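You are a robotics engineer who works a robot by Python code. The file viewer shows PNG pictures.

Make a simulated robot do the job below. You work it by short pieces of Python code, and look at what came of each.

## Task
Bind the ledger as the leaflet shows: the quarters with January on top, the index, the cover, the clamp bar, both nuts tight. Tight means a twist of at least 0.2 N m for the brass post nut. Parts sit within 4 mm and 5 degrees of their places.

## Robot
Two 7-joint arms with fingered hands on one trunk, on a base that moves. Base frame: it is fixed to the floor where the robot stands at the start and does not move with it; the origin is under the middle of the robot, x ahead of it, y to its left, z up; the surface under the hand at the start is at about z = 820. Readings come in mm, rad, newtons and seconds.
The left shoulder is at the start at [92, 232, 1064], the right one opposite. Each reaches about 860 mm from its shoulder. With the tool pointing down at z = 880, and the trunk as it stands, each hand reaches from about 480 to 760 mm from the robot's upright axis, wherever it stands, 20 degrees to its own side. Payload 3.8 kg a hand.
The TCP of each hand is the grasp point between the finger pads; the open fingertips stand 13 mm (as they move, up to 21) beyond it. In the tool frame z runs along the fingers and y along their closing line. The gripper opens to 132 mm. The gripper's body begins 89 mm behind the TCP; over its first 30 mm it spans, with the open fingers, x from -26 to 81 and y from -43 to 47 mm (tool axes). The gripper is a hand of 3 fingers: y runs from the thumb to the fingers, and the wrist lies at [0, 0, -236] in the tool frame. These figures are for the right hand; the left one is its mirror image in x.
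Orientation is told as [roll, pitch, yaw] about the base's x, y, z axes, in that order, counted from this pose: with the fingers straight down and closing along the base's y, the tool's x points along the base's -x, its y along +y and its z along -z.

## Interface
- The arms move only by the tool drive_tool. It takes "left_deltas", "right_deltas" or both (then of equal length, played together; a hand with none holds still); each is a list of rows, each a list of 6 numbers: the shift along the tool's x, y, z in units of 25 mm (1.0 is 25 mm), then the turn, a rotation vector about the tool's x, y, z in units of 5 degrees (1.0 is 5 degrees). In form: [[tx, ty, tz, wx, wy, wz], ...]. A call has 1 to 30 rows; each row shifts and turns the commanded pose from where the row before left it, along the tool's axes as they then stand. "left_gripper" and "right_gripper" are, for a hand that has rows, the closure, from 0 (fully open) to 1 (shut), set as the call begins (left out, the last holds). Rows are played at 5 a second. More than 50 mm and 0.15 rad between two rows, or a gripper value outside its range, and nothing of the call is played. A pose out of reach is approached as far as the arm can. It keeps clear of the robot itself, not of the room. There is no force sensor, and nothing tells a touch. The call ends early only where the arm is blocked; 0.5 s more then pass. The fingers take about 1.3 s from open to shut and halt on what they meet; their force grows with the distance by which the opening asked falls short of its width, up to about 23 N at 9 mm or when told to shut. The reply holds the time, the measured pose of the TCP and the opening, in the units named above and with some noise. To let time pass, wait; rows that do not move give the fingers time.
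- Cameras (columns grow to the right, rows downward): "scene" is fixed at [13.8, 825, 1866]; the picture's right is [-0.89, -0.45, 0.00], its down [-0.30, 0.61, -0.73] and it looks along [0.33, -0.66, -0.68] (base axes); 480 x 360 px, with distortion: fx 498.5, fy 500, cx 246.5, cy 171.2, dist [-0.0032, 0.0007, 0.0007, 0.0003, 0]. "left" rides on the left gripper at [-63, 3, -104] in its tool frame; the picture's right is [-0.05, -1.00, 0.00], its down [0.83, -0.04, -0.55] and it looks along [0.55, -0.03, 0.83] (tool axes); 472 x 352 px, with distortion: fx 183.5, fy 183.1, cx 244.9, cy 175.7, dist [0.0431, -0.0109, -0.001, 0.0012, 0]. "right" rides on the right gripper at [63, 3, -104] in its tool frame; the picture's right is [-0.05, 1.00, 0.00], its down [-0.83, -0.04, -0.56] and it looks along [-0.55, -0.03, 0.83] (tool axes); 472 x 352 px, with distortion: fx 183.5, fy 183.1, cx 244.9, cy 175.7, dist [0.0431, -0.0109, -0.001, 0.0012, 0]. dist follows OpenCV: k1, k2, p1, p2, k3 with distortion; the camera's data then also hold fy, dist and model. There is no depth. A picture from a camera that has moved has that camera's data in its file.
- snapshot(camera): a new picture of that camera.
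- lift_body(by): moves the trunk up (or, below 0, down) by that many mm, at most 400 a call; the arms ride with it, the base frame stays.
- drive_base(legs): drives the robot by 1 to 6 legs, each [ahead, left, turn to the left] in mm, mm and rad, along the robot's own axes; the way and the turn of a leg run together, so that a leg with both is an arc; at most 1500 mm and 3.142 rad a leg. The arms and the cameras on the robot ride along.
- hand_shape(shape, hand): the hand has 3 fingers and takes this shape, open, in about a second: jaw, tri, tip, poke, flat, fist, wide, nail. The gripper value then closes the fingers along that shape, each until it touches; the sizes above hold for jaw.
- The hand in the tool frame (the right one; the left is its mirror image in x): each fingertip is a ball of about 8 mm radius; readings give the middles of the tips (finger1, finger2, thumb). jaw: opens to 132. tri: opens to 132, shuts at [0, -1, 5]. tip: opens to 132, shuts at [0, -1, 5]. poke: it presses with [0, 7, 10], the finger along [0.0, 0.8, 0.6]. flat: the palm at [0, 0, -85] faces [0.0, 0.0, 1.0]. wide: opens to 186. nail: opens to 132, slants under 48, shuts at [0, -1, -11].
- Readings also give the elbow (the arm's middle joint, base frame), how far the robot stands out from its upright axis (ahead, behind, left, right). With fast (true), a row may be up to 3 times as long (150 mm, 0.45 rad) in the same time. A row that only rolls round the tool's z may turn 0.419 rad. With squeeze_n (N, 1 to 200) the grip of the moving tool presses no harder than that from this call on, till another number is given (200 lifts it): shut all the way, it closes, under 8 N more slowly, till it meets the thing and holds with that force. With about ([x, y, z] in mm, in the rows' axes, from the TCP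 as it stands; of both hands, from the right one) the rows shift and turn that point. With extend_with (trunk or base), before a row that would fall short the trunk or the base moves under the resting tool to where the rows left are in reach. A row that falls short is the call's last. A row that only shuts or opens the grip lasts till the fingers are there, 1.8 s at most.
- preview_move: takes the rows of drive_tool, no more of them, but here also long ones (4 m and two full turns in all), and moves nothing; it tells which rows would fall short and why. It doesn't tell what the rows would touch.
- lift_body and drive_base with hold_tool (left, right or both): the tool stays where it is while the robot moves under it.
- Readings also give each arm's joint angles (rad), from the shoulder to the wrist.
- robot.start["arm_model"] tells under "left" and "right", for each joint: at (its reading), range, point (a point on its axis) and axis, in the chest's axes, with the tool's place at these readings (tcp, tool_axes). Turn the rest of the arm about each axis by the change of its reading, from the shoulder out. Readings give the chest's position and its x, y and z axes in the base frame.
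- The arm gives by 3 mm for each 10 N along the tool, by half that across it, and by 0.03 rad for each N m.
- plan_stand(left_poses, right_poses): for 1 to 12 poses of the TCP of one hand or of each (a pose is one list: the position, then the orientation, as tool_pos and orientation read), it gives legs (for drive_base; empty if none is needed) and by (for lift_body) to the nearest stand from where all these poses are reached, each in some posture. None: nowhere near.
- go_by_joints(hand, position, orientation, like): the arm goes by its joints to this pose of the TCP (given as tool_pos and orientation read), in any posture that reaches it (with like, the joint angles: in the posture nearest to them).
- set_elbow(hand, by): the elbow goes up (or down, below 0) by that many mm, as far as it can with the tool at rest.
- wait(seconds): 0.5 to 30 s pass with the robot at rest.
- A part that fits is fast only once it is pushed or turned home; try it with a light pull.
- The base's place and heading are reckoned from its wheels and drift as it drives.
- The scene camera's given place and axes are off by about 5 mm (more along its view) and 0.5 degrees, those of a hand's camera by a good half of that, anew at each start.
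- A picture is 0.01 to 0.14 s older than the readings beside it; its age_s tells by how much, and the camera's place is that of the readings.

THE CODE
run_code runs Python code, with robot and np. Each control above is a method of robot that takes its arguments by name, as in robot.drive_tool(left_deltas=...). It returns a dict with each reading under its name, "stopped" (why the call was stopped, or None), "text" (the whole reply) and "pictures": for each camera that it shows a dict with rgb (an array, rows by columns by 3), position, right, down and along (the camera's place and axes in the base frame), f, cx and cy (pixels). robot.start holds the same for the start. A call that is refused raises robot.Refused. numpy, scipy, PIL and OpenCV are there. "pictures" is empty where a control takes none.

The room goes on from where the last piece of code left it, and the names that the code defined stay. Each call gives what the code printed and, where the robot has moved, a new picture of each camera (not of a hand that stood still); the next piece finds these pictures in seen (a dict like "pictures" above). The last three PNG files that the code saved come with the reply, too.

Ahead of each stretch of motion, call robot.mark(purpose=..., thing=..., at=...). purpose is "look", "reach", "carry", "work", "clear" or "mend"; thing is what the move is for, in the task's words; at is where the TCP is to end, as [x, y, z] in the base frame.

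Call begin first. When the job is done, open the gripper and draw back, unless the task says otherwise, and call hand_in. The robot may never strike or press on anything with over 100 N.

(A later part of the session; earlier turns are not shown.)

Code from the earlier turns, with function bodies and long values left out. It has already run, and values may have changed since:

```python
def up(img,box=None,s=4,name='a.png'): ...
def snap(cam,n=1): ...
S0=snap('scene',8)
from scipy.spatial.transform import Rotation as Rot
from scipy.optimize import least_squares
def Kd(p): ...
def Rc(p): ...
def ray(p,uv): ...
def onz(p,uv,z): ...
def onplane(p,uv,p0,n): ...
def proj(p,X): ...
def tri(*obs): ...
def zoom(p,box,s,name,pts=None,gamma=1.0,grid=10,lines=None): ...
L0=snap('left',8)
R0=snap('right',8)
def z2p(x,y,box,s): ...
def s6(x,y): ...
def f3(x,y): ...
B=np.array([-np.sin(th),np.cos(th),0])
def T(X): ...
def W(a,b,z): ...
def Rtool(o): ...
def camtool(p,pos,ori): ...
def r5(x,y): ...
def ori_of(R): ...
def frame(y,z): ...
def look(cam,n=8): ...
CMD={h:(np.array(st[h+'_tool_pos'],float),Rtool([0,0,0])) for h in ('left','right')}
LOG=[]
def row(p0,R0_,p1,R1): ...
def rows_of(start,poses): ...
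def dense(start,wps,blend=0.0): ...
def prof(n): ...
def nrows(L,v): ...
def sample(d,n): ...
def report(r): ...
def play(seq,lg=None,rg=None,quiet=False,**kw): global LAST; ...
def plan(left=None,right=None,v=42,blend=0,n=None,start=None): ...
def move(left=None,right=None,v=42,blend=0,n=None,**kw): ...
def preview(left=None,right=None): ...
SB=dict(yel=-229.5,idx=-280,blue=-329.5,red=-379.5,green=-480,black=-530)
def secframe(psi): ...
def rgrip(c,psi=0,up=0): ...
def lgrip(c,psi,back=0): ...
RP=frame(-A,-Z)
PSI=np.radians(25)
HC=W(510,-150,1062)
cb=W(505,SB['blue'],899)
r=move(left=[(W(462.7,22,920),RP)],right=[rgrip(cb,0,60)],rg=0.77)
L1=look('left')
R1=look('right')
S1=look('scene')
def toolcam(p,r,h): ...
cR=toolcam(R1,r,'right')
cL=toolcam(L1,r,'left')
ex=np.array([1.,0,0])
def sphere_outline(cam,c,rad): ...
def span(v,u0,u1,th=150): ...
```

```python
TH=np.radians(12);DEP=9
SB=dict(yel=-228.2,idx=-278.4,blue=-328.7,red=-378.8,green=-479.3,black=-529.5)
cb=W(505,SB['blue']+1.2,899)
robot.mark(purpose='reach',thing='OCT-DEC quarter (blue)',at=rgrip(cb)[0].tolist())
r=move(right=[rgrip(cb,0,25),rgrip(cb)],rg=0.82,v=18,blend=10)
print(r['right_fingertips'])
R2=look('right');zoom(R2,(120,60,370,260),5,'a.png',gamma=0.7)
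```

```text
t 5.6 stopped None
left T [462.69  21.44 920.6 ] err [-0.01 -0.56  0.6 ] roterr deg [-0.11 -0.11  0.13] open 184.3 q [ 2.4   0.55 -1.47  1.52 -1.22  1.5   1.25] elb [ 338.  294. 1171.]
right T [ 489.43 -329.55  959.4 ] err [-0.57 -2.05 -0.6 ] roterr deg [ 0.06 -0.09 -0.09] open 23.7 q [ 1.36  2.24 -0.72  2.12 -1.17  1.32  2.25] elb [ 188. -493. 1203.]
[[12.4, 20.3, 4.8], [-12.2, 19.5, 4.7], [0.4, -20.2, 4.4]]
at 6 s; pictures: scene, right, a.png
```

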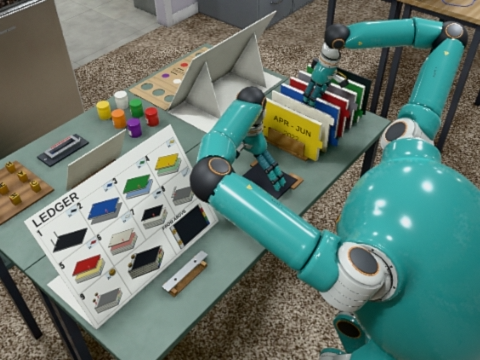

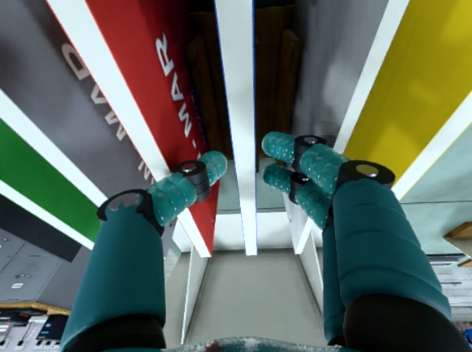

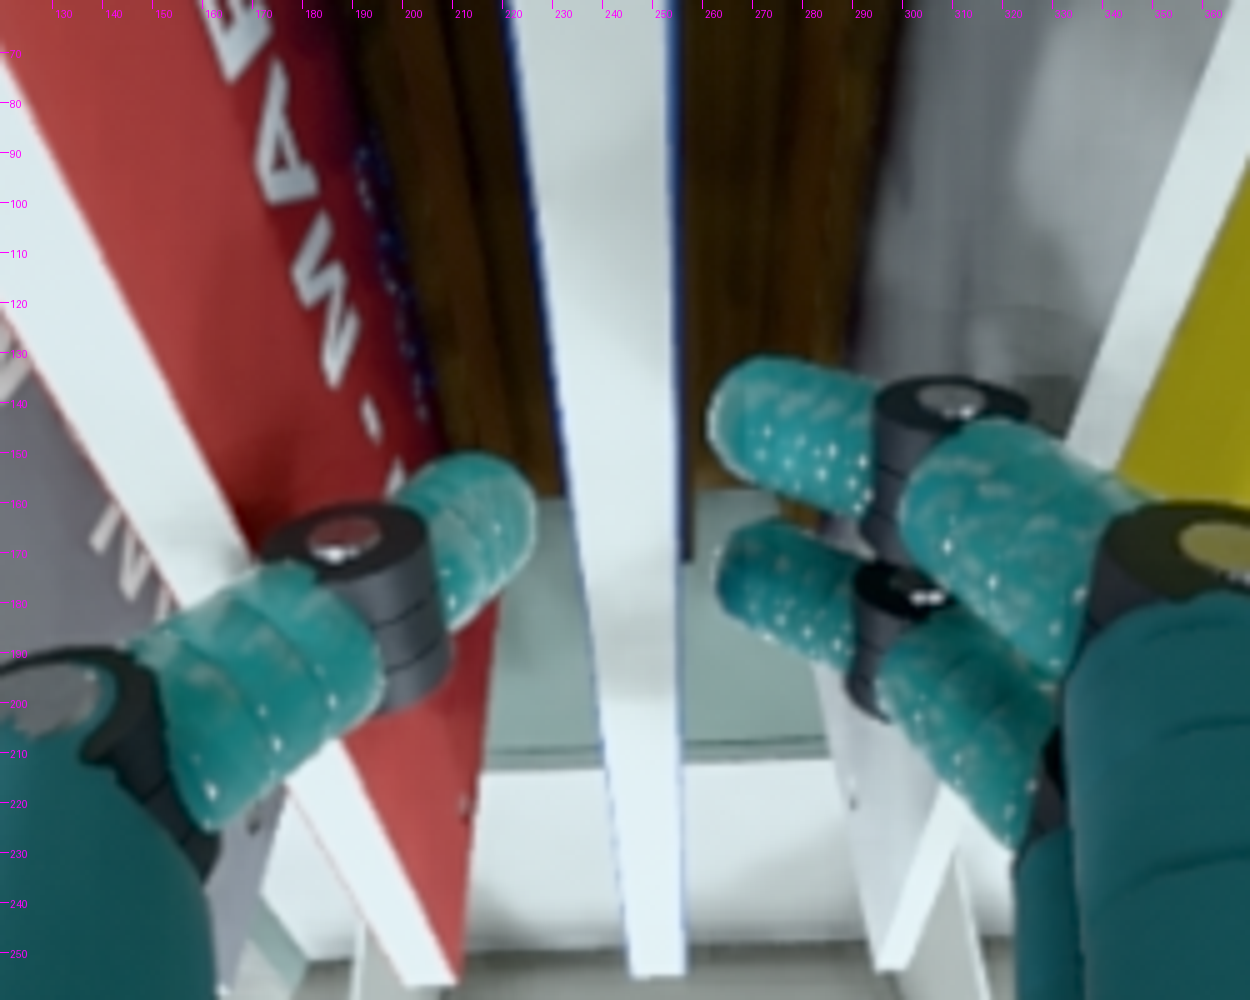

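```python
def spans(p,v,th=170,minw=4):
    rowv=p['f64'][v].min(1);m=rowv>th;out=[];i=1
    while i<len(m)-1:
        if m[i] and not m[i-1]:
            j=i
            while j<len(m)-1 and m[j+1]: j+=1
            if j-i>=minw and j<len(m)-1: out.append((i-(rowv[i]-th)/(rowv[i]-rowv[i-1]),j+(rowv[j]-th)/(rowv[j]-rowv[j+1])))
            i=j
        i+=1
    return out
for z in (966,969,972):
    print(z)
    for p,v in ((R2,120),(R2,135),(R1,60)):
        print([(round(float(T(onz(p,((a+b)/2,v),z))[1]),1),round(float(T(onz(p,(b,v),z))[1]-T(onz(p,(a,v),z))[1]),1)) for a,b in spans(p,v,140)])
    print('far end',T(onz(R2,(251,254.3),z)),T(onz(R1,(249.7,201.7),z)),T(onz(R0,r5(760,986),z)))
```

```text
966
[(-434.9, 12.5), (-391.9, 4.3), (-382.5, 12.0), (-329.9, 11.5), (-277.6, 6.6)]
[(-434.9, 12.5), (-392.4, 3.2), (-382.4, 11.9), (-330.0, 11.5), (-277.4, 5.9), (-224.6, 12.8)]
[(-431.1, 13.4), (-398.1, 2.7), (-379.5, 11.7), (-328.3, 11.4), (-277.1, 6.3), (-225.9, 11.5)]
far end [ 619.65 -330.43  966.  ] [ 615.59 -328.47  966.  ] [ 621.47 -333.32  966.  ]
969
[(-431.0, 12.0), (-389.5, 4.1), (-380.5, 11.6), (-329.8, 11.1), (-279.4, 6.4)]
[(-431.0, 12.1), (-390.0, 3.1), (-380.4, 11.4), (-329.9, 11.1), (-279.2, 5.7), (-228.4, 12.4)]
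[(-428.5, 13.0), (-396.3, 2.6), (-378.2, 11.4), (-328.3, 11.1), (-278.4, 6.1), (-228.5, 11.2)]
far end [ 611.82 -330.3   969.  ] [ 610.02 -328.45  969.  ] [ 616.86 -331.66  969.  ]
972
[(-427.0, 11.6), (-387.1, 4.0), (-378.5, 11.1), (-329.7, 10.7), (-281.2, 6.1)]
[(-427.0, 11.6), (-387.6, 3.0), (-378.4, 11.0), (-329.8, 10.7), (-281.0, 5.5), (-232.1, 11.9)]
[(-425.9, 12.7), (-394.6, 2.6), (-376.9, 11.1), (-328.3, 10.8), (-279.7, 6.0), (-231.1, 10.9)]
far end [ 603.99 -330.16  972.  ] [ 604.44 -328.44  972.  ] [ 612.26 -329.99  972.  ]
at 6 s; pictures: none, as the robot has not moved
```

```python
def grip(h,c,n=1,**kw):
    return play({h:[CMD[h]]*n},**({'lg':c} if h=='left' else {'rg':c}),**kw)
r=grip('right',1.0);print(r['right_fingertips'])
robot.mark(purpose='carry',thing='OCT-DEC quarter (blue)',at=rgrip(cb,0,163)[0].tolist())
r=move(right=[rgrip(cb,0,163)],left=[lgrip(HC,PSI,100)],v=36);print(r['right_fingertips'])
R3=look('right');L3=look('left');S3=look('scene')
zoom(L3,(0,0,472,352),3,'a.png',grid=20);zoom(R3,(0,0,472,352),3,'b.png',grid=20);zoom(S3,(120,0,420,260),4,'c.png',grid=20)
```

```text
t 6.9 stopped None
left T [462.79  21.46 920.6 ] err [ 0.09 -0.54  0.6 ] roterr deg [-0.11 -0.11  0.13] open 184.3 q [ 2.4   0.55 -1.47  1.52 -1.22  1.5   1.25] elb [ 338.  294. 1171.]
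right T [ 489.7  -329.39  959.2 ] err [-0.3  -1.89 -0.8 ] roterr deg [ 0.06 -0.09 -0.09] open 6.5 q [ 1.36  2.24 -0.72  2.12 -1.17  1.32  2.25] elb [ 188. -493. 1203.]
[[12.4, 10.4, 5.2], [-12.6, 10.3, 4.9], [0.2, -13.2, 3.7]]
t 11.2 stopped None
left T [ 494.4   -47.12 1063.3 ] err [1.28 0.42 1.3 ] roterr deg [ 0.19 -0.29  0.28] open 184.3 q [ 1.79  0.91 -1.07  2.08 -2.57  0.25  0.95] elb [ 295.  445. 1020.]
right T [ 489.57 -327.06 1122.3 ] err [-0.43  0.44 -0.7 ] roterr deg [-0.   -0.03 -0.22] open 6.2 q [ 0.98  2.23  0.02  1.7  -0.99  1.77  2.17] elb [ 209. -468. 1228.]
[[12.4, 10.4, 5.2], [-12.6, 10.3, 4.9], [-0.1, -11.2, 4.1]]
at 11 s; pictures: scene, right, left, a.png, b.png, c.png
```

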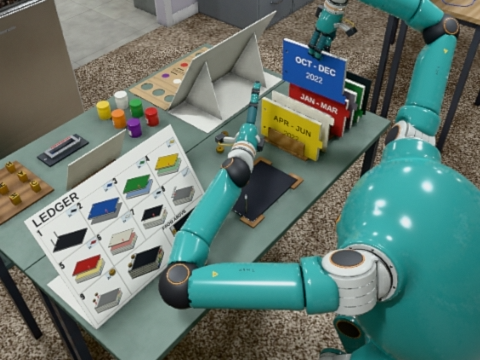

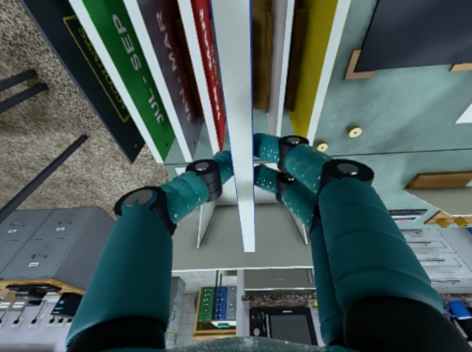

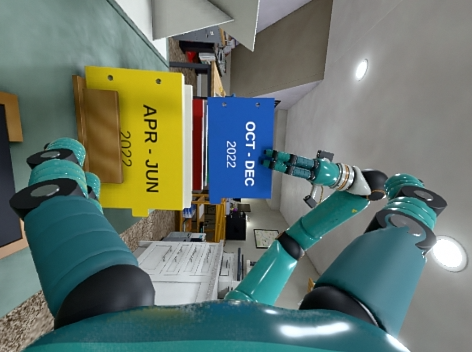

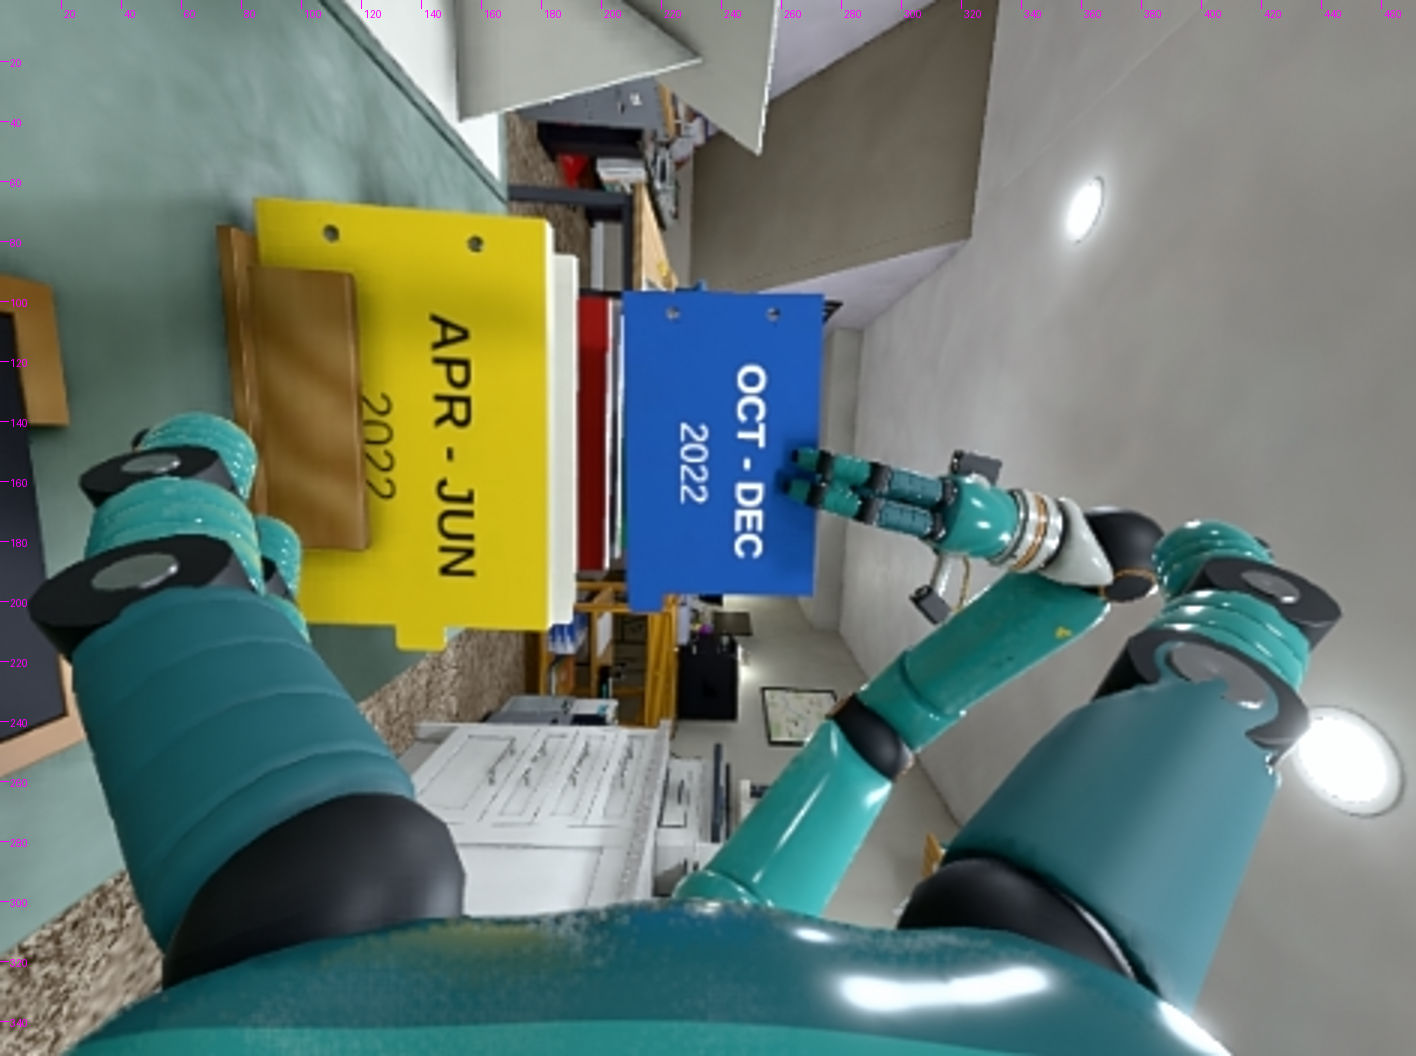

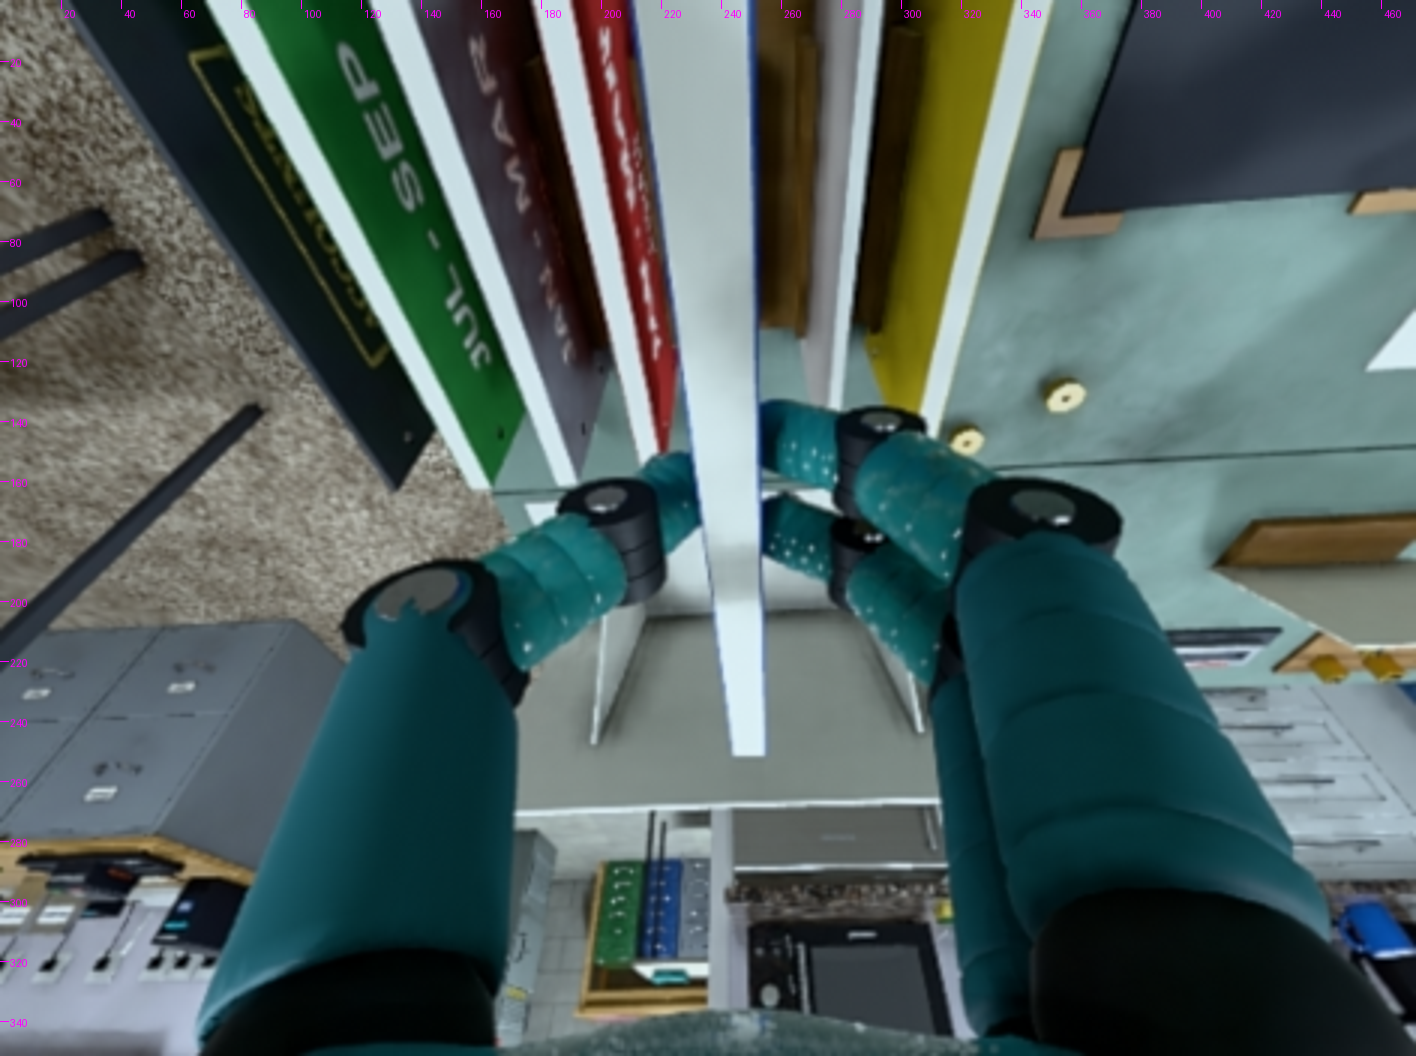

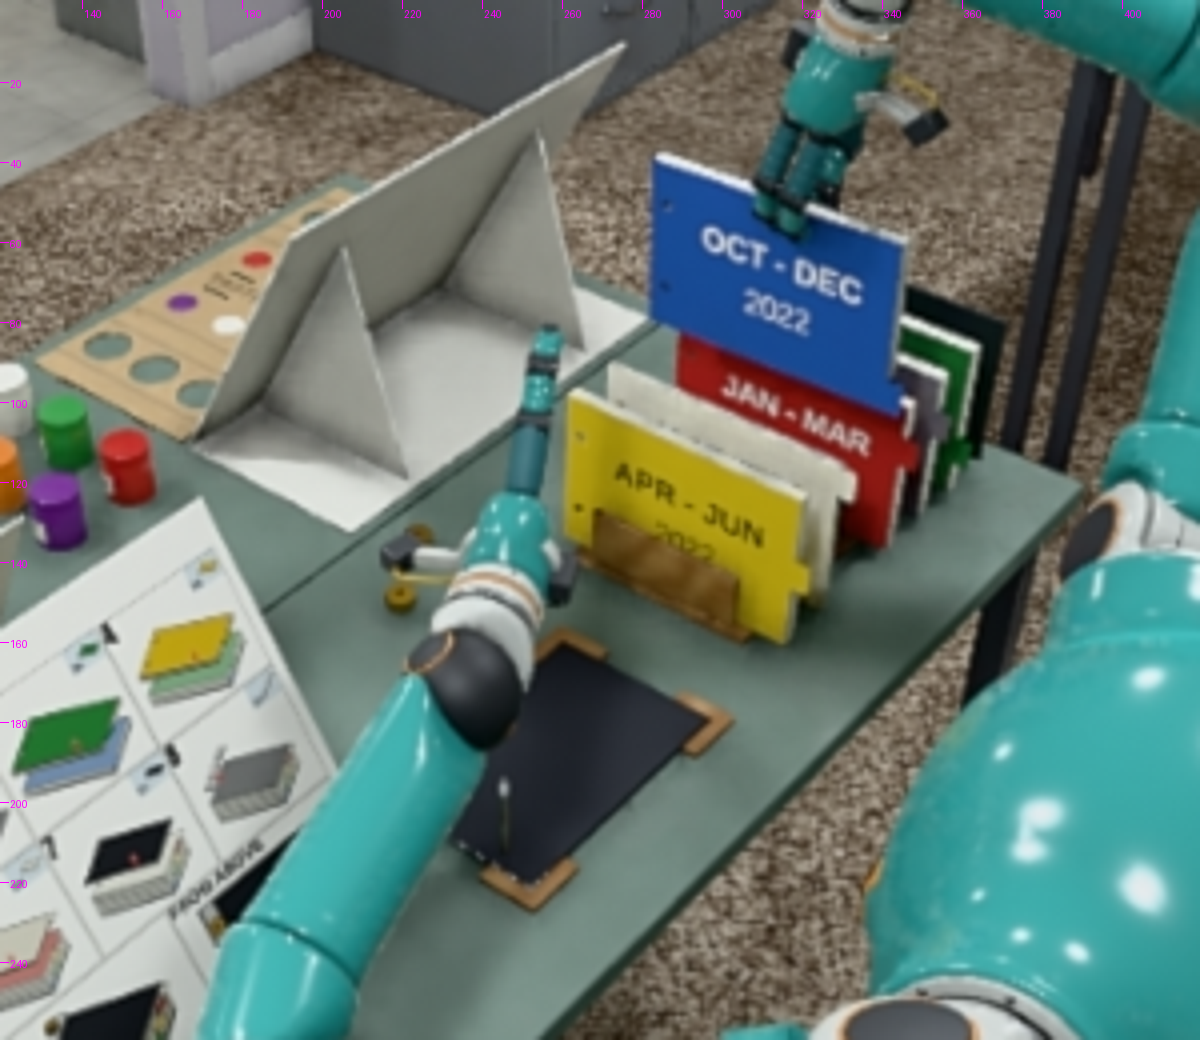

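```python
zoom(L3,(70,55,285,225),6,'a.png')
zoom(R3,(300,30,472,160),8,'b.png',gamma=0.8)
zoom(L1,(145,5,355,100),7,'c.png',gamma=0.8)
```

```text
at 11 s; pictures: a.png, b.png, c.png
```

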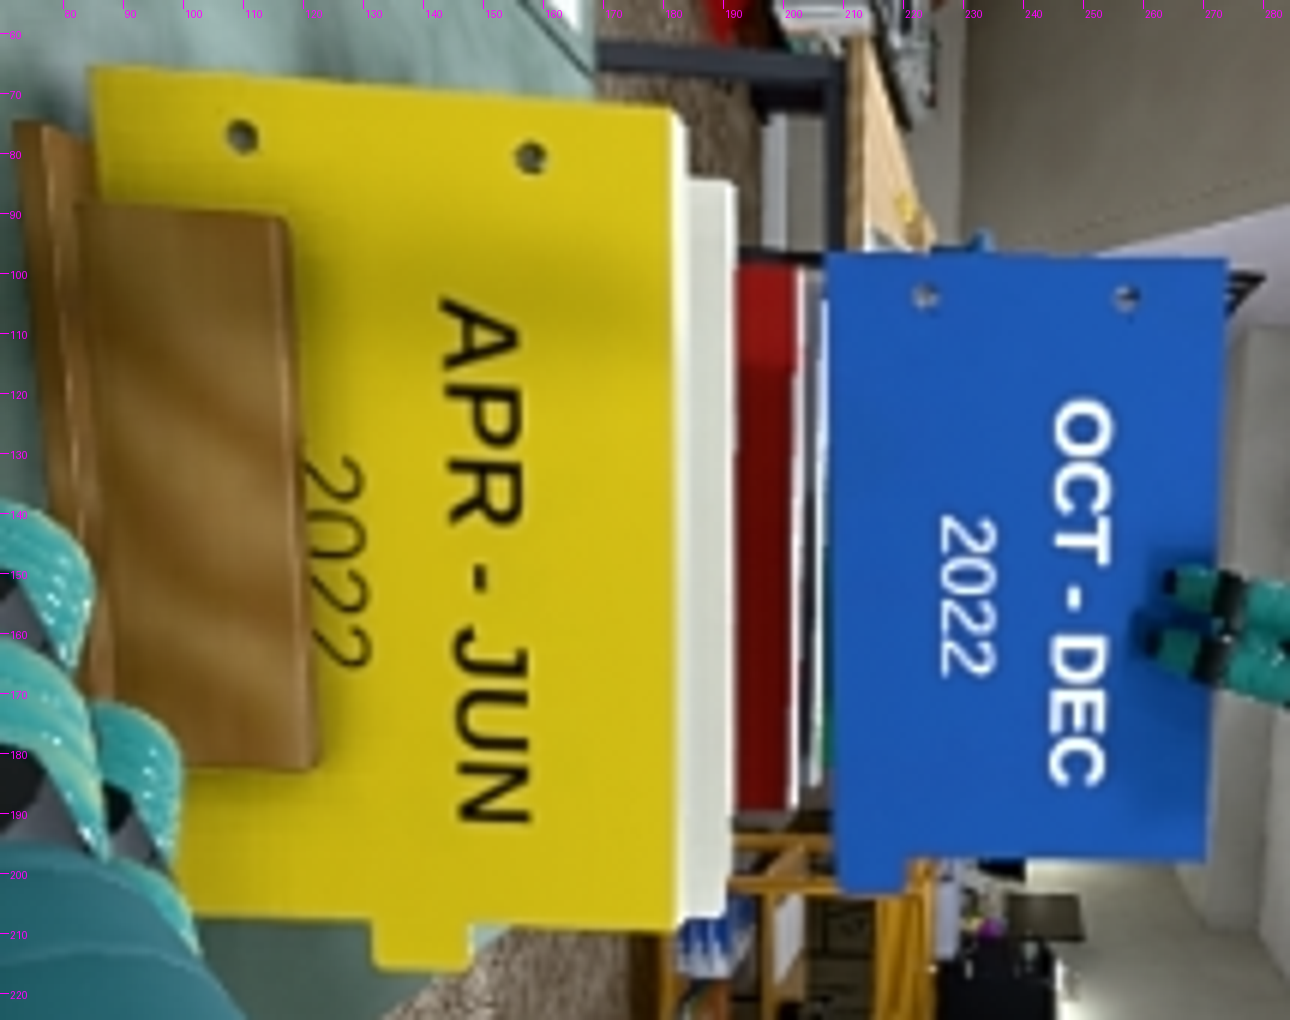

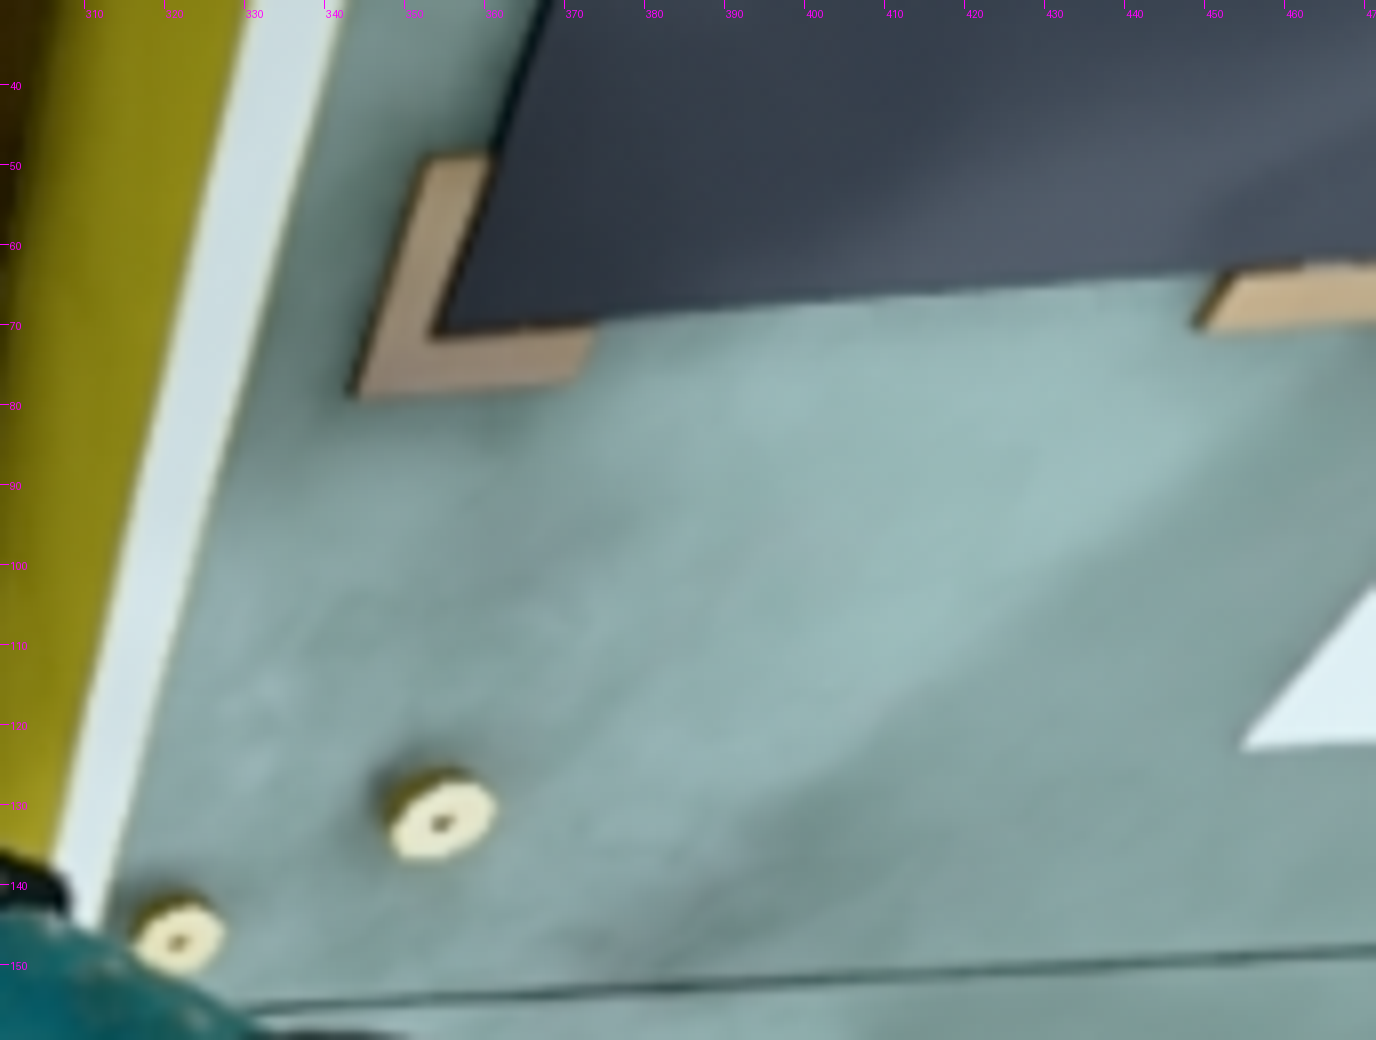

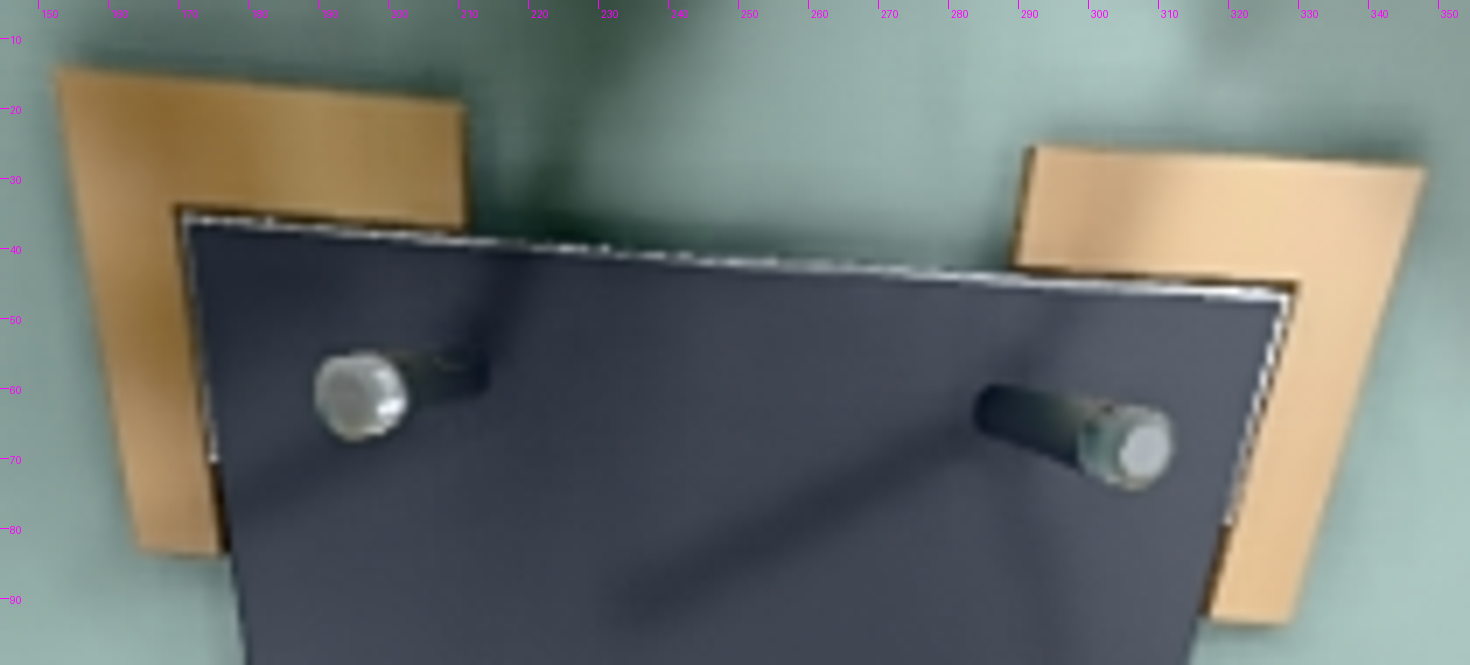

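```python
def zz(box,s): return lambda x,y: z2p(x,y,box,s)
l0=zz((190,0),6);l1a=zz((145,5),7);l1b=zz((175,180),10);l3=zz((70,55),6);r3=zz((300,30),8);s8=zz((230,50),8);r8=zz((130,170),8)
IM=dict(L0=(L0,'left'),L1=(L1,'left'),L3=(L3,'left'),R0=(R0,'right'),R1=(R1,'right'),R2=(R2,'right'),R3=(R3,'right'),S0=(S0,'scene'))
OBS=dict(
 FLo=dict(L0=l0(245,11),L1=l1a(1427,168)),
 FLf=dict(L0=l0(446,91),L1=l1a(1293,625),R3=r3(1202,332),L3=f3(68,424)),
 FLl=dict(L0=l0(203,262),L1=l1a(1033,146)),
 NLo=dict(L0=l0(125,700),L1=l1a(55,66),R0=f3(1257,379)),
 NLl=dict(L0=l0(155,544),L1=l1a(462,103)),
 NLn=dict(L0=l0(275,743),L1=l1a(137,550),R0=f3(1182,366)),
 FRo=dict(L0=l0(1120,346),L1=l1b(1168,427),R3=r3(355,400),R0=r8(1097,92),S0=s8(243,853)),
 FRf=dict(L0=l0(953,282),L1=l1b(1237,180),R3=r3(575,382),R0=r8(1276,116),S0=s8(165,918)),
 FRr=dict(L0=l0(1012,535),L1=l1b(868,416),R3=r3(430,158),R0=f3(818,490)),
 NRo=dict(L0=l0(803,888),L1=l1b(125,386),R0=f3(870,313),S0=s8(590,1040)),
 NRn=dict(L0=l0(675,856),L1=l1b(86,133),R0=f3(952,326)),
 NRr=dict(L0=l0(873,765),L1=l1b(430,396),R0=f3(847,391)),
 pN=dict(L0=(226.2,103.2),L1=(194.8,61)),
 pF=dict(L0=(238.5,47.8),L1=(307.5,68.7)),
 nut1=dict(R0=r8(1195,428),R1=f3(1145,443),R3=r3(442,824),L1=f3(1160,607)),
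 nut2=dict(R0=r8(970,484),R3=r3(178,942)),
 yTN=dict(L3=l3(672,932),R0=r5(1170,422),L0=f3(1255,583),S0=s8(722,597)),
 yTF=dict(L3=l3(672,109),R0=r5(1083,1014),S0=s8(307,408)),
 yBF=dict(L3=l3(88,65),L1=f3(953,776),L0=f3(1383,76)),
 yBN=dict(L1=f3(600,762),R0=r5(1190,276),L0=f3(1098,460),S0=s8(690,889)),
 yH1=dict(L3=l3(241,137),L1=f3(950,832)),
 sign=dict(R0=r8(1002,566),L3=f3(501,178)),
 leaf=dict(L0=f3(584,165),S0=z2p(1192,603,(20,120),6)),
 bh1=dict(L0=z2p(421,350,(0,10),10),S0=z2p(933,956,(20,120),6)),
 bh2=dict(L0=z2p(937,510,(0,10),10),S0=z2p(1051,848,(20,120),6)),
)
del OBS['sign']
def corr(p,x):
    q=dict(p);M=Rc(p);q['position']=np.array(p['position'])+M@x[:3];M2=M@Rot.from_rotvec(np.radians(x[3:6])).as_matrix();q['right'],q['down'],q['along']=M2.T;return q
def bundle(OBS,IM):
    names=list(OBS);X0=[tri(*[(IM[i][0],uv) for i,uv in OBS[n].items()])[0] for n in names]
    ims=list(IM);ci=dict(left=0,right=1,scene=2)
    def unpack(x): return x[:18].reshape(3,6),x[18:18+6*len(ims)].reshape(-1,6),x[18+6*len(ims):].reshape(-1,3)
    def res(x):
        C,E,X=unpack(x);out=[]
        cams={k:corr(IM[k][0],C[ci[IM[k][1]]]+E[j]) for j,k in enumerate(ims)}
        for n,Xi in zip(names,X):
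            for i,uv in OBS[n].items(): out+=list((proj(cams[i],Xi)[0]-uv)/0.4)
        out+=list((C/np.array([[3,3,3,.3,.3,.3]]*2+[[5,5,8,.5,.5,.5]])).ravel())+list((E/np.array([.3,.3,.3,.06,.06,.06])).ravel())
        zs=np.array([Xi[2] for n,Xi in zip(names,X) if n[:2] in('FL','NL','FR','NR')]);out+=list((zs-zs.mean())/0.2)
        return np.array(out)
    s=least_squares(res,np.r_[np.zeros(18+6*len(ims)),np.ravel(X0)],loss='soft_l1')
    C,E,X=unpack(s.x);cov=np.linalg.inv(s.jac.T@s.jac)
    print('cost',s.cost);print(C);print(np.sqrt(np.diag(cov))[:18].reshape(3,6))
    cams={k:corr(IM[k][0],C[ci[IM[k][1]]]+E[j]) for j,k in enumerate(ims)}
    for n,Xi in zip(names,X): print(n,T(Xi),{i:np.round(proj(cams[i],Xi)[0]-uv,1).tolist() for i,uv in OBS[n].items()})
    return dict(left=C[0],right=C[1],scene=C[2]),dict(zip(names,X))
CAL,PT=bundle(OBS,IM)
```

```text
cost 547.5334857425073
[[ 4.27  0.15 -7.33 -0.1  -0.19 -0.24]
 [ 0.71  2.2   4.35  0.16  0.25  0.19]
 [ 0.34  1.66 -3.08 -0.28 -0.02  0.05]]
[[0.96 1.09 0.83 0.18 0.16 0.13]
 [1.66 1.68 1.24 0.22 0.24 0.15]
 [4.35 5.04 6.66 0.2  0.18 0.26]]
FLo [548.97 107.99 826.48] {'L0': [0.2, 0.3], 'L1': [0.2, -0.1]}
FLf [542.46  -8.85 826.59] {'L0': [39.8, 21.5], 'L1': [-23.3, 58.6], 'R3': [-35.6, -0.9], 'L3': [0.2, -21.4]}
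FLl [500.83 107.89 826.5 ] {'L0': [0.1, -0.1], 'L1': [-0.1, -0.0]}
NLo [384.26 108.03 826.46] {'L0': [0.3, -0.1], 'L1': [-0.0, 0.1], 'R0': [0.5, 0.2]}
NLl [431.94 107.93 826.5 ] {'L0': [-0.1, -0.3], 'L1': [-0.1, 0.1]}
NLn [383.88  57.77 826.53] {'L0': [0.5, 0.2], 'L1': [-0.0, -0.4], 'R0': [-0.4, -0.0]}
FRo [ 548.93 -132.67  826.47] {'L0': [0.3, -0.3], 'L1': [-0.2, 0.0], 'R3': [0.2, -0.1], 'R0': [0.2, -0.0], 'S0': [0.4, -0.0]}
FRf [549.11 -81.72 826.46] {'L0': [-0.1, 0.0], 'L1': [-0.0, 0.5], 'R3': [0.2, 0.1], 'R0': [-0.1, 0.1], 'S0': [-0.1, 0.2]}
FRr [ 501.32 -133.32  826.51] {'L0': [-0.2, 0.1], 'L1': [0.0, -0.0], 'R3': [0.1, 0.4], 'R0': [-0.2, -0.3]}
NRo [ 384.16 -133.38  826.51] {'L0': [-0.1, 0.3], 'L1': [0.3, -0.2], 'R0': [-0.0, -0.1], 'S0': [0.1, -0.5]}
NRn [383.67 -84.2  826.45] {'L0': [-0.3, -0.1], 'L1': [-0.1, 0.9], 'R0': [0.1, 0.1]}
NRr [ 430.83 -132.98  826.5 ] {'L0': [0.3, -0.1], 'L1': [-0.4, -0.2], 'R0': [0.0, 0.1]}
pN [432.86  81.67 899.11] {'L0': [-0.0, 0.0], 'L1': [0.0, -0.0]}
pF [501.63  81.45 897.37] {'L0': [-0.2, -0.1], 'L1': [-0.0, 0.1]}
nut1 [664.92 -72.81 835.71] {'R0': [0.4, -0.1], 'R1': [-0.3, 0.3], 'R3': [0.2, -0.1], 'L1': [-0.1, 0.0]}
nut2 [ 701.72 -139.75  837.41] {'R0': [-0.0, -0.0], 'R3': [0.0, 0.0]}
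yTN [ 399.73 -221.95  967.11] {'L3': [0.9, -0.4], 'R0': [-0.2, 0.2], 'L0': [-1.1, 0.1], 'S0': [0.2, 1.7]}
yTF [ 615.3  -221.55  967.54] {'L3': [-0.2, 0.2], 'R0': [-0.0, -0.0], 'S0': [-5.8, -1.7]}
yBF [ 615.36 -223.25  826.03] {'L3': [0.3, 1.0], 'L1': [0.1, -0.8], 'L0': [-0.1, -0.9]}
yBN [ 398.86 -220.93  830.87] {'L1': [0.7, 0.4], 'R0': [0.1, -0.5], 'L0': [-0.0, -0.0], 'S0': [-0.1, 0.2]}
yH1 [ 602.5  -223.53  861.05] {'L3': [0.2, 0.2], 'L1': [0.3, -0.5]}
leaf [473.18 150.39 825.36] {'L0': [-0.0, -0.1], 'S0': [0.2, 0.0]}
bh1 [420.05 368.96 837.89] {'L0': [0.0, 0.0], 'S0': [-0.1, -0.0]}
bh2 [420.2  298.67 837.68] {'L0': [-0.0, -0.0], 'S0': [0.0, 0.0]}
at 11 s; pictures: none, as the robot has not moved
```

```python
OBS['FRr']['L3']=OBS['FLf'].pop('L3');OBS['yTF'].pop('S0');OBS['yTN'].pop('S0')
CAL,PT=bundle(OBS,IM)
cL=toolcam(corr(L1,CAL['left']),LOG[1],'left');cR=toolcam(corr(R1,CAL['right']),LOG[1],'right')
print(cL['position'],cR['position'])
zoom(R1,(140,110,340,240),7,'a.png',lines=[sphere_outline(cR,c,8) for c in LOG[1]['right_fingertips']],gamma=0.7)
zoom(L1,(0,110,472,260),3,'b.png',lines=[sphere_outline(cL,c,8) for c in LOG[1]['left_fingertips']])
def cc(p,h): return corr(p,CAL[h])
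Lc=cc(L3,'left')
for nm,uv in dict(BF=l3(826,252),TF=l3(1228,259),TN=l3(1204,861),h1=l3(925,296),h2=l3(1127,298)).items(): print(nm,T(onplane(Lc,uv,W(0,-327.4+5.8,0),B)))
for nm,uv in dict(BF=l3(88,65),TF=l3(672,109),TN=l3(672,932),h1=l3(241,137),h2=l3(531,158)).items(): print(nm,T(onplane(Lc,uv,W(0,-222.5,0),B)))
```

```text
cost 23.078402576986072
[[ 3.67  0.82 -6.4   0.11  0.01 -0.31]
 [ 0.19  2.16  4.54  0.09  0.21  0.13]
 [-0.12  0.39  0.8  -0.33  0.   -0.  ]]
[[0.79 0.89 0.59 0.16 0.13 0.11]
 [1.53 1.55 1.16 0.2  0.2  0.13]
 [4.4  4.75 6.38 0.19 0.18 0.26]]
FLo [549.58 108.18 825.21] {'L0': [0.2, 0.2], 'L1': [0.1, -0.1]}
FLf [549.88  57.56 825.26] {'L0': [0.4, -0.0], 'L1': [-0.1, -0.4], 'R3': [-0.2, -0.1]}
FLl [501.18 107.93 825.23] {'L0': [0.1, -0.2], 'L1': [-0.1, -0.0]}
NLo [384.23 107.76 825.2 ] {'L0': [0.2, 0.0], 'L1': [0.1, 0.0], 'R0': [0.6, -0.0]}
NLl [431.98 107.77 825.22] {'L0': [-0.1, -0.2], 'L1': [-0.1, 0.1]}
NLn [384.03  57.39 825.27] {'L0': [0.5, 0.3], 'L1': [0.1, -0.5], 'R0': [-0.4, -0.2]}
FRo [ 550.   -133.17  825.21] {'L0': [0.2, -0.3], 'L1': [-0.1, 0.1], 'R3': [0.1, -0.1], 'R0': [0.1, -0.1], 'S0': [0.2, -0.1]}
FRf [550.08 -82.14 825.2 ] {'L0': [-0.1, 0.0], 'L1': [0.0, 0.4], 'R3': [0.1, -0.0], 'R0': [-0.1, 0.1], 'S0': [-0.3, 0.2]}
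FRr [ 502.47 -133.8   825.25] {'L0': [-0.2, -0.1], 'L1': [0.2, 0.0], 'R3': [-0.0, 0.5], 'R0': [-0.2, -0.3], 'L3': [-0.0, 0.4]}
NRo [ 384.83 -133.98  825.23] {'L0': [-0.1, 0.3], 'L1': [0.3, -0.2], 'R0': [-0.0, -0.0], 'S0': [0.1, -0.4]}
NRn [384.25 -84.7  825.18] {'L0': [-0.3, -0.1], 'L1': [-0.1, 0.8], 'R0': [0.1, 0.2]}
NRr [ 431.59 -133.53  825.22] {'L0': [0.2, -0.1], 'L1': [-0.4, -0.1], 'R0': [0.0, 0.1]}
pN [433.81  81.37 902.68] {'L0': [-0.0, 0.1], 'L1': [0.0, -0.0]}
pF [501.66  81.19 897.18] {'L0': [0.0, 0.0], 'L1': [0.0, -0.0]}
nut1 [666.2  -73.03 834.8 ] {'R0': [0.4, -0.1], 'R1': [-0.4, 0.3], 'R3': [0.2, -0.1], 'L1': [-0.1, 0.0]}
nut2 [ 703.25 -140.13  836.53] {'R0': [-0.0, -0.0], 'R3': [0.0, 0.0]}
yTN [ 400.13 -222.64  966.61] {'L3': [0.1, -0.4], 'R0': [-0.2, 0.1], 'L0': [-0.8, 0.2]}
yTF [ 615.5  -222.07  967.83] {'L3': [-0.0, 0.0], 'R0': [-0.0, 0.0]}
yBF [ 615.96 -223.96  826.22] {'L3': [0.0, 0.1], 'L1': [-0.1, 0.0], 'L0': [-0.0, -0.2]}
yBN [ 399.76 -221.84  829.37] {'L1': [0.7, 0.6], 'R0': [0.1, -0.4], 'L0': [-0.1, -0.0], 'S0': [-0.1, 0.2]}
yH1 [ 602.38 -223.91  861.19] {'L3': [-0.1, -0.1], 'L1': [-0.2, 0.2]}
leaf [473.37 150.12 825.27] {'L0': [-0.0, -0.0], 'S0': [0.1, 0.0]}
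bh1 [419.89 367.86 837.88] {'L0': [0.0, 0.0], 'S0': [-0.1, -0.0]}
bh2 [420.18 297.81 837.68] {'L0': [-0.0, -0.0], 'S0': [0.0, 0.0]}
[ -66.14   -0.79 -109.55] [  60.58    4.03 -101.16]
BF [ 609.65 -321.6   988.09]
TF [ 614.66 -321.6  1126.15]
TN [ 400.27 -321.6  1132.94]
h1 [ 597.31 -321.6  1022.26]
h2 [ 600.3  -321.6  1092.11]
BF [ 615.75 -222.5   827.5 ]
TF [ 615.78 -222.5   967.86]
TN [ 399.66 -222.5   966.5 ]
h1 [ 601.95 -222.5   862.44]
h2 [ 602.05 -222.5   932.7 ]
at 11 s; pictures: a.png, b.png
```

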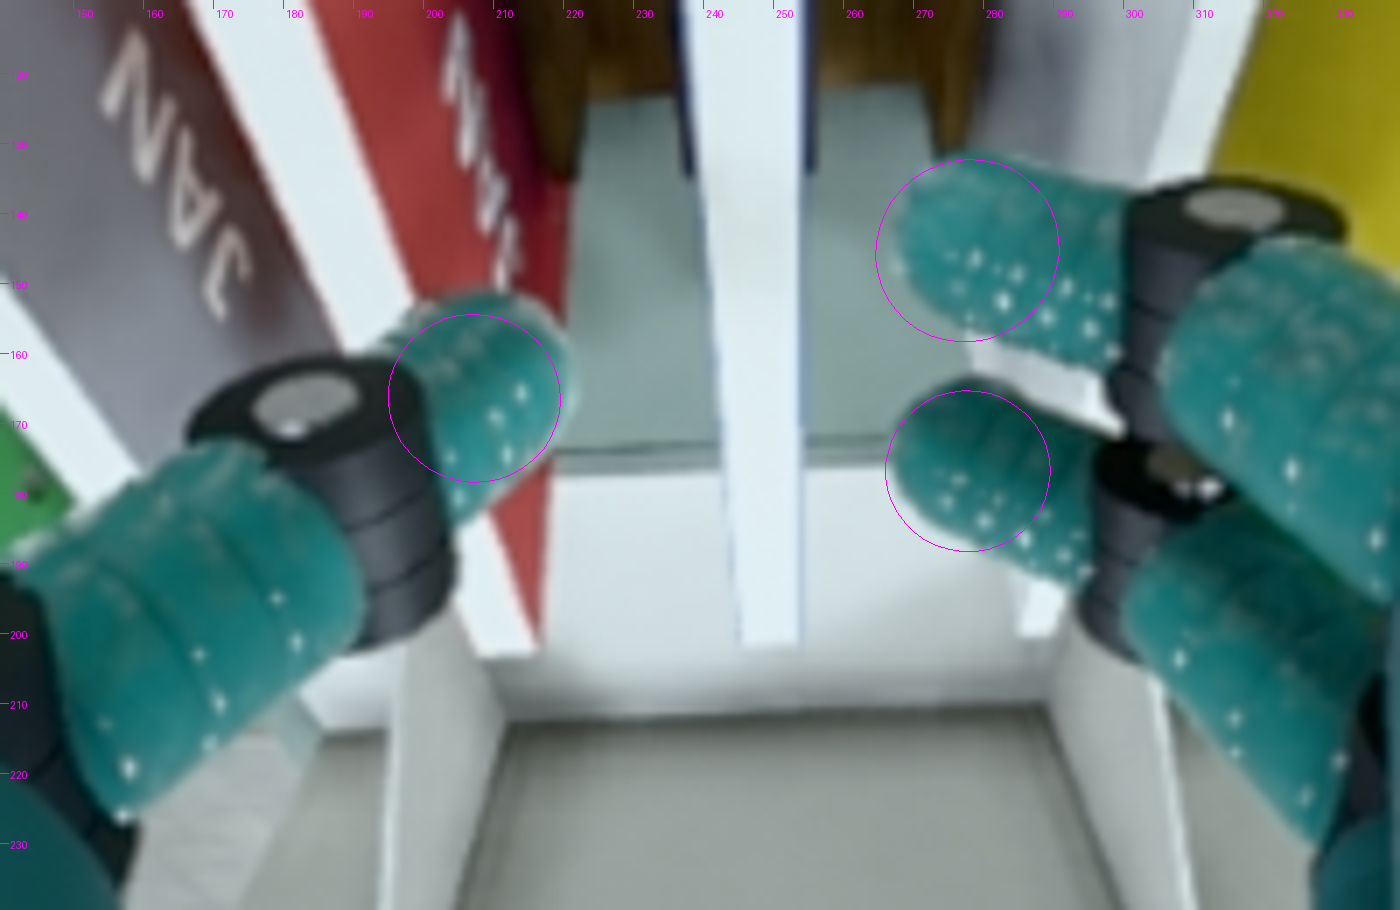

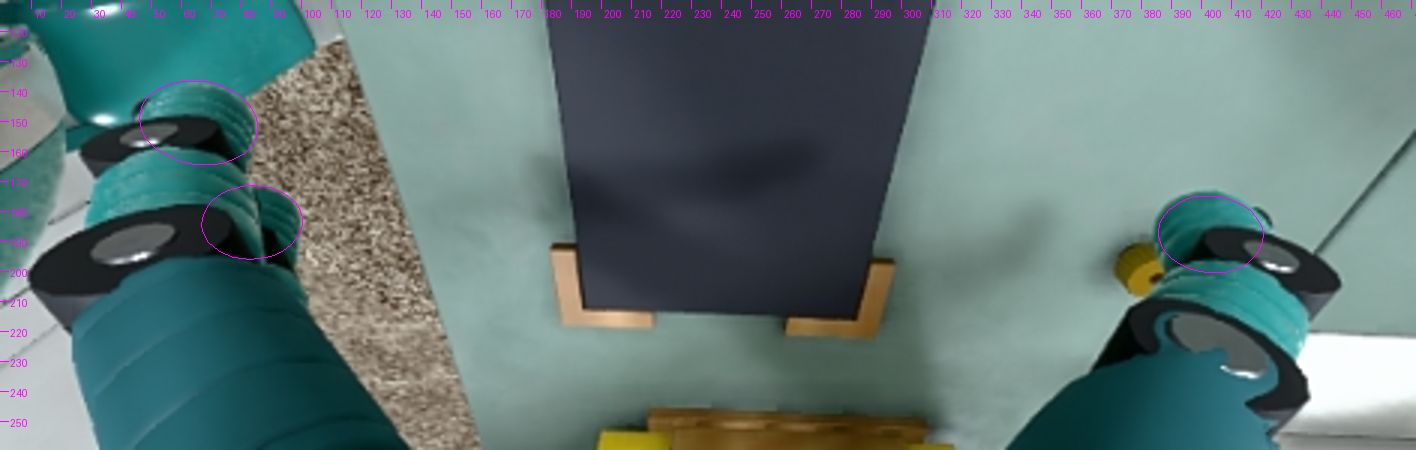

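```python
robot.mark(purpose='carry',thing='OCT-DEC quarter (blue), to the left hand',at=rgrip(HC,PSI)[0].tolist())
r=move(right=[rgrip(HC,PSI)],v=36)
L4=look('left');R4=look('right')
from scipy.ndimage import map_coordinates
HU=94.2
def outline():
    pts=[];tan=[]
    for v in np.arange(-64,65,4): pts+=[(108,v,0),(-108,v,0)];tan+=[(0,1,0),(0,1,0)]
    for u in np.arange(-100,101,4): pts+=[(u,70,0),(u,-70,0)];tan+=[(1,0,0),(1,0,0)]
    for s in(-1,1):
        for t in np.arange(0,2*np.pi,np.pi/10): pts.append((HU+4*np.cos(t),s*35+4*np.sin(t),0));tan.append((-np.sin(t),np.cos(t),0))
    return np.array(pts,float),np.array(tan,float)
# section frame: columns u,v,n (left-handed), origin at the middle of the front face
def secpts(S,q): return S[0]+np.array(q,float)@S[1].T
def sec_upd(S,x): return (S[0]+x[:3],Rot.from_rotvec(np.radians(x[3:6])).as_matrix()@S[1])
def pnp(cam,S,pairs,prior=(30,30,30,8,8,8)):
    Q=np.array([a for a,b in pairs],float);U=np.array([b for a,b in pairs],float)
    s=least_squares(lambda x:np.r_[((proj(cam,secpts(sec_upd(S,x),Q))-U)/0.4).ravel(),x/np.array(prior)],np.zeros(6))
    S2=sec_upd(S,s.x);print('pnp res',np.round(proj(cam,secpts(S2,Q))-U,1).tolist());return S2
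def sec_lines(cam,S,hole=4):
    t=np.linspace(0,1,12)[:,None];C=np.array([(108,70,0),(108,-70,0),(-108,-70,0),(-108,70,0)],float)
    out=[proj(cam,secpts(S,C[i]+(C[(i+1)%4]-C[i])*t)) for i in range(4)]
    a=np.linspace(0,2*np.pi,30)
    for s in(-1,1): out.append(proj(cam,secpts(S,np.c_[HU+hole*np.cos(a),s*35+hole*np.sin(a),0*a])))
    return out
def show_sec(S,ref=None):
    print('centre',T(S[0]),'u',T(S[1][:,0]).round(4)*100,'v',T(S[1][:,1]).round(4)*100,'n',T(S[1][:,2]).round(4)*100)
u,v,n=secframe(PSI);Sg=(HC+2.7*u-1.5*v+5.8*n,np.array([u,v,n]).T)
Lc=cc(L4,'left');zoom(Lc,(130,0,370,280),4,'a.png',lines=sec_lines(Lc,Sg));zoom(R4,(120,0,370,300),4,'b.png')
```

```text
t 13.0 stopped None
left T [ 494.29  -47.55 1063.3 ] err [ 1.18 -0.01  1.3 ] roterr deg [ 0.14 -0.19  0.28] open 184.3 q [ 1.79  0.9  -1.07  2.08 -2.57  0.25  0.95] elb [ 295.  445. 1020.]
right T [ 497.   -157.01 1123.4 ] err [ 0.59 -0.67  0.4 ] roterr deg [ 0.04 -0.21 -0.14] open 6.1 q [ 0.33  2.44  0.67  1.68 -0.79  1.56  2.02] elb [ 253. -393. 1278.]
at 13 s; pictures: scene, right, a.png, b.png
```

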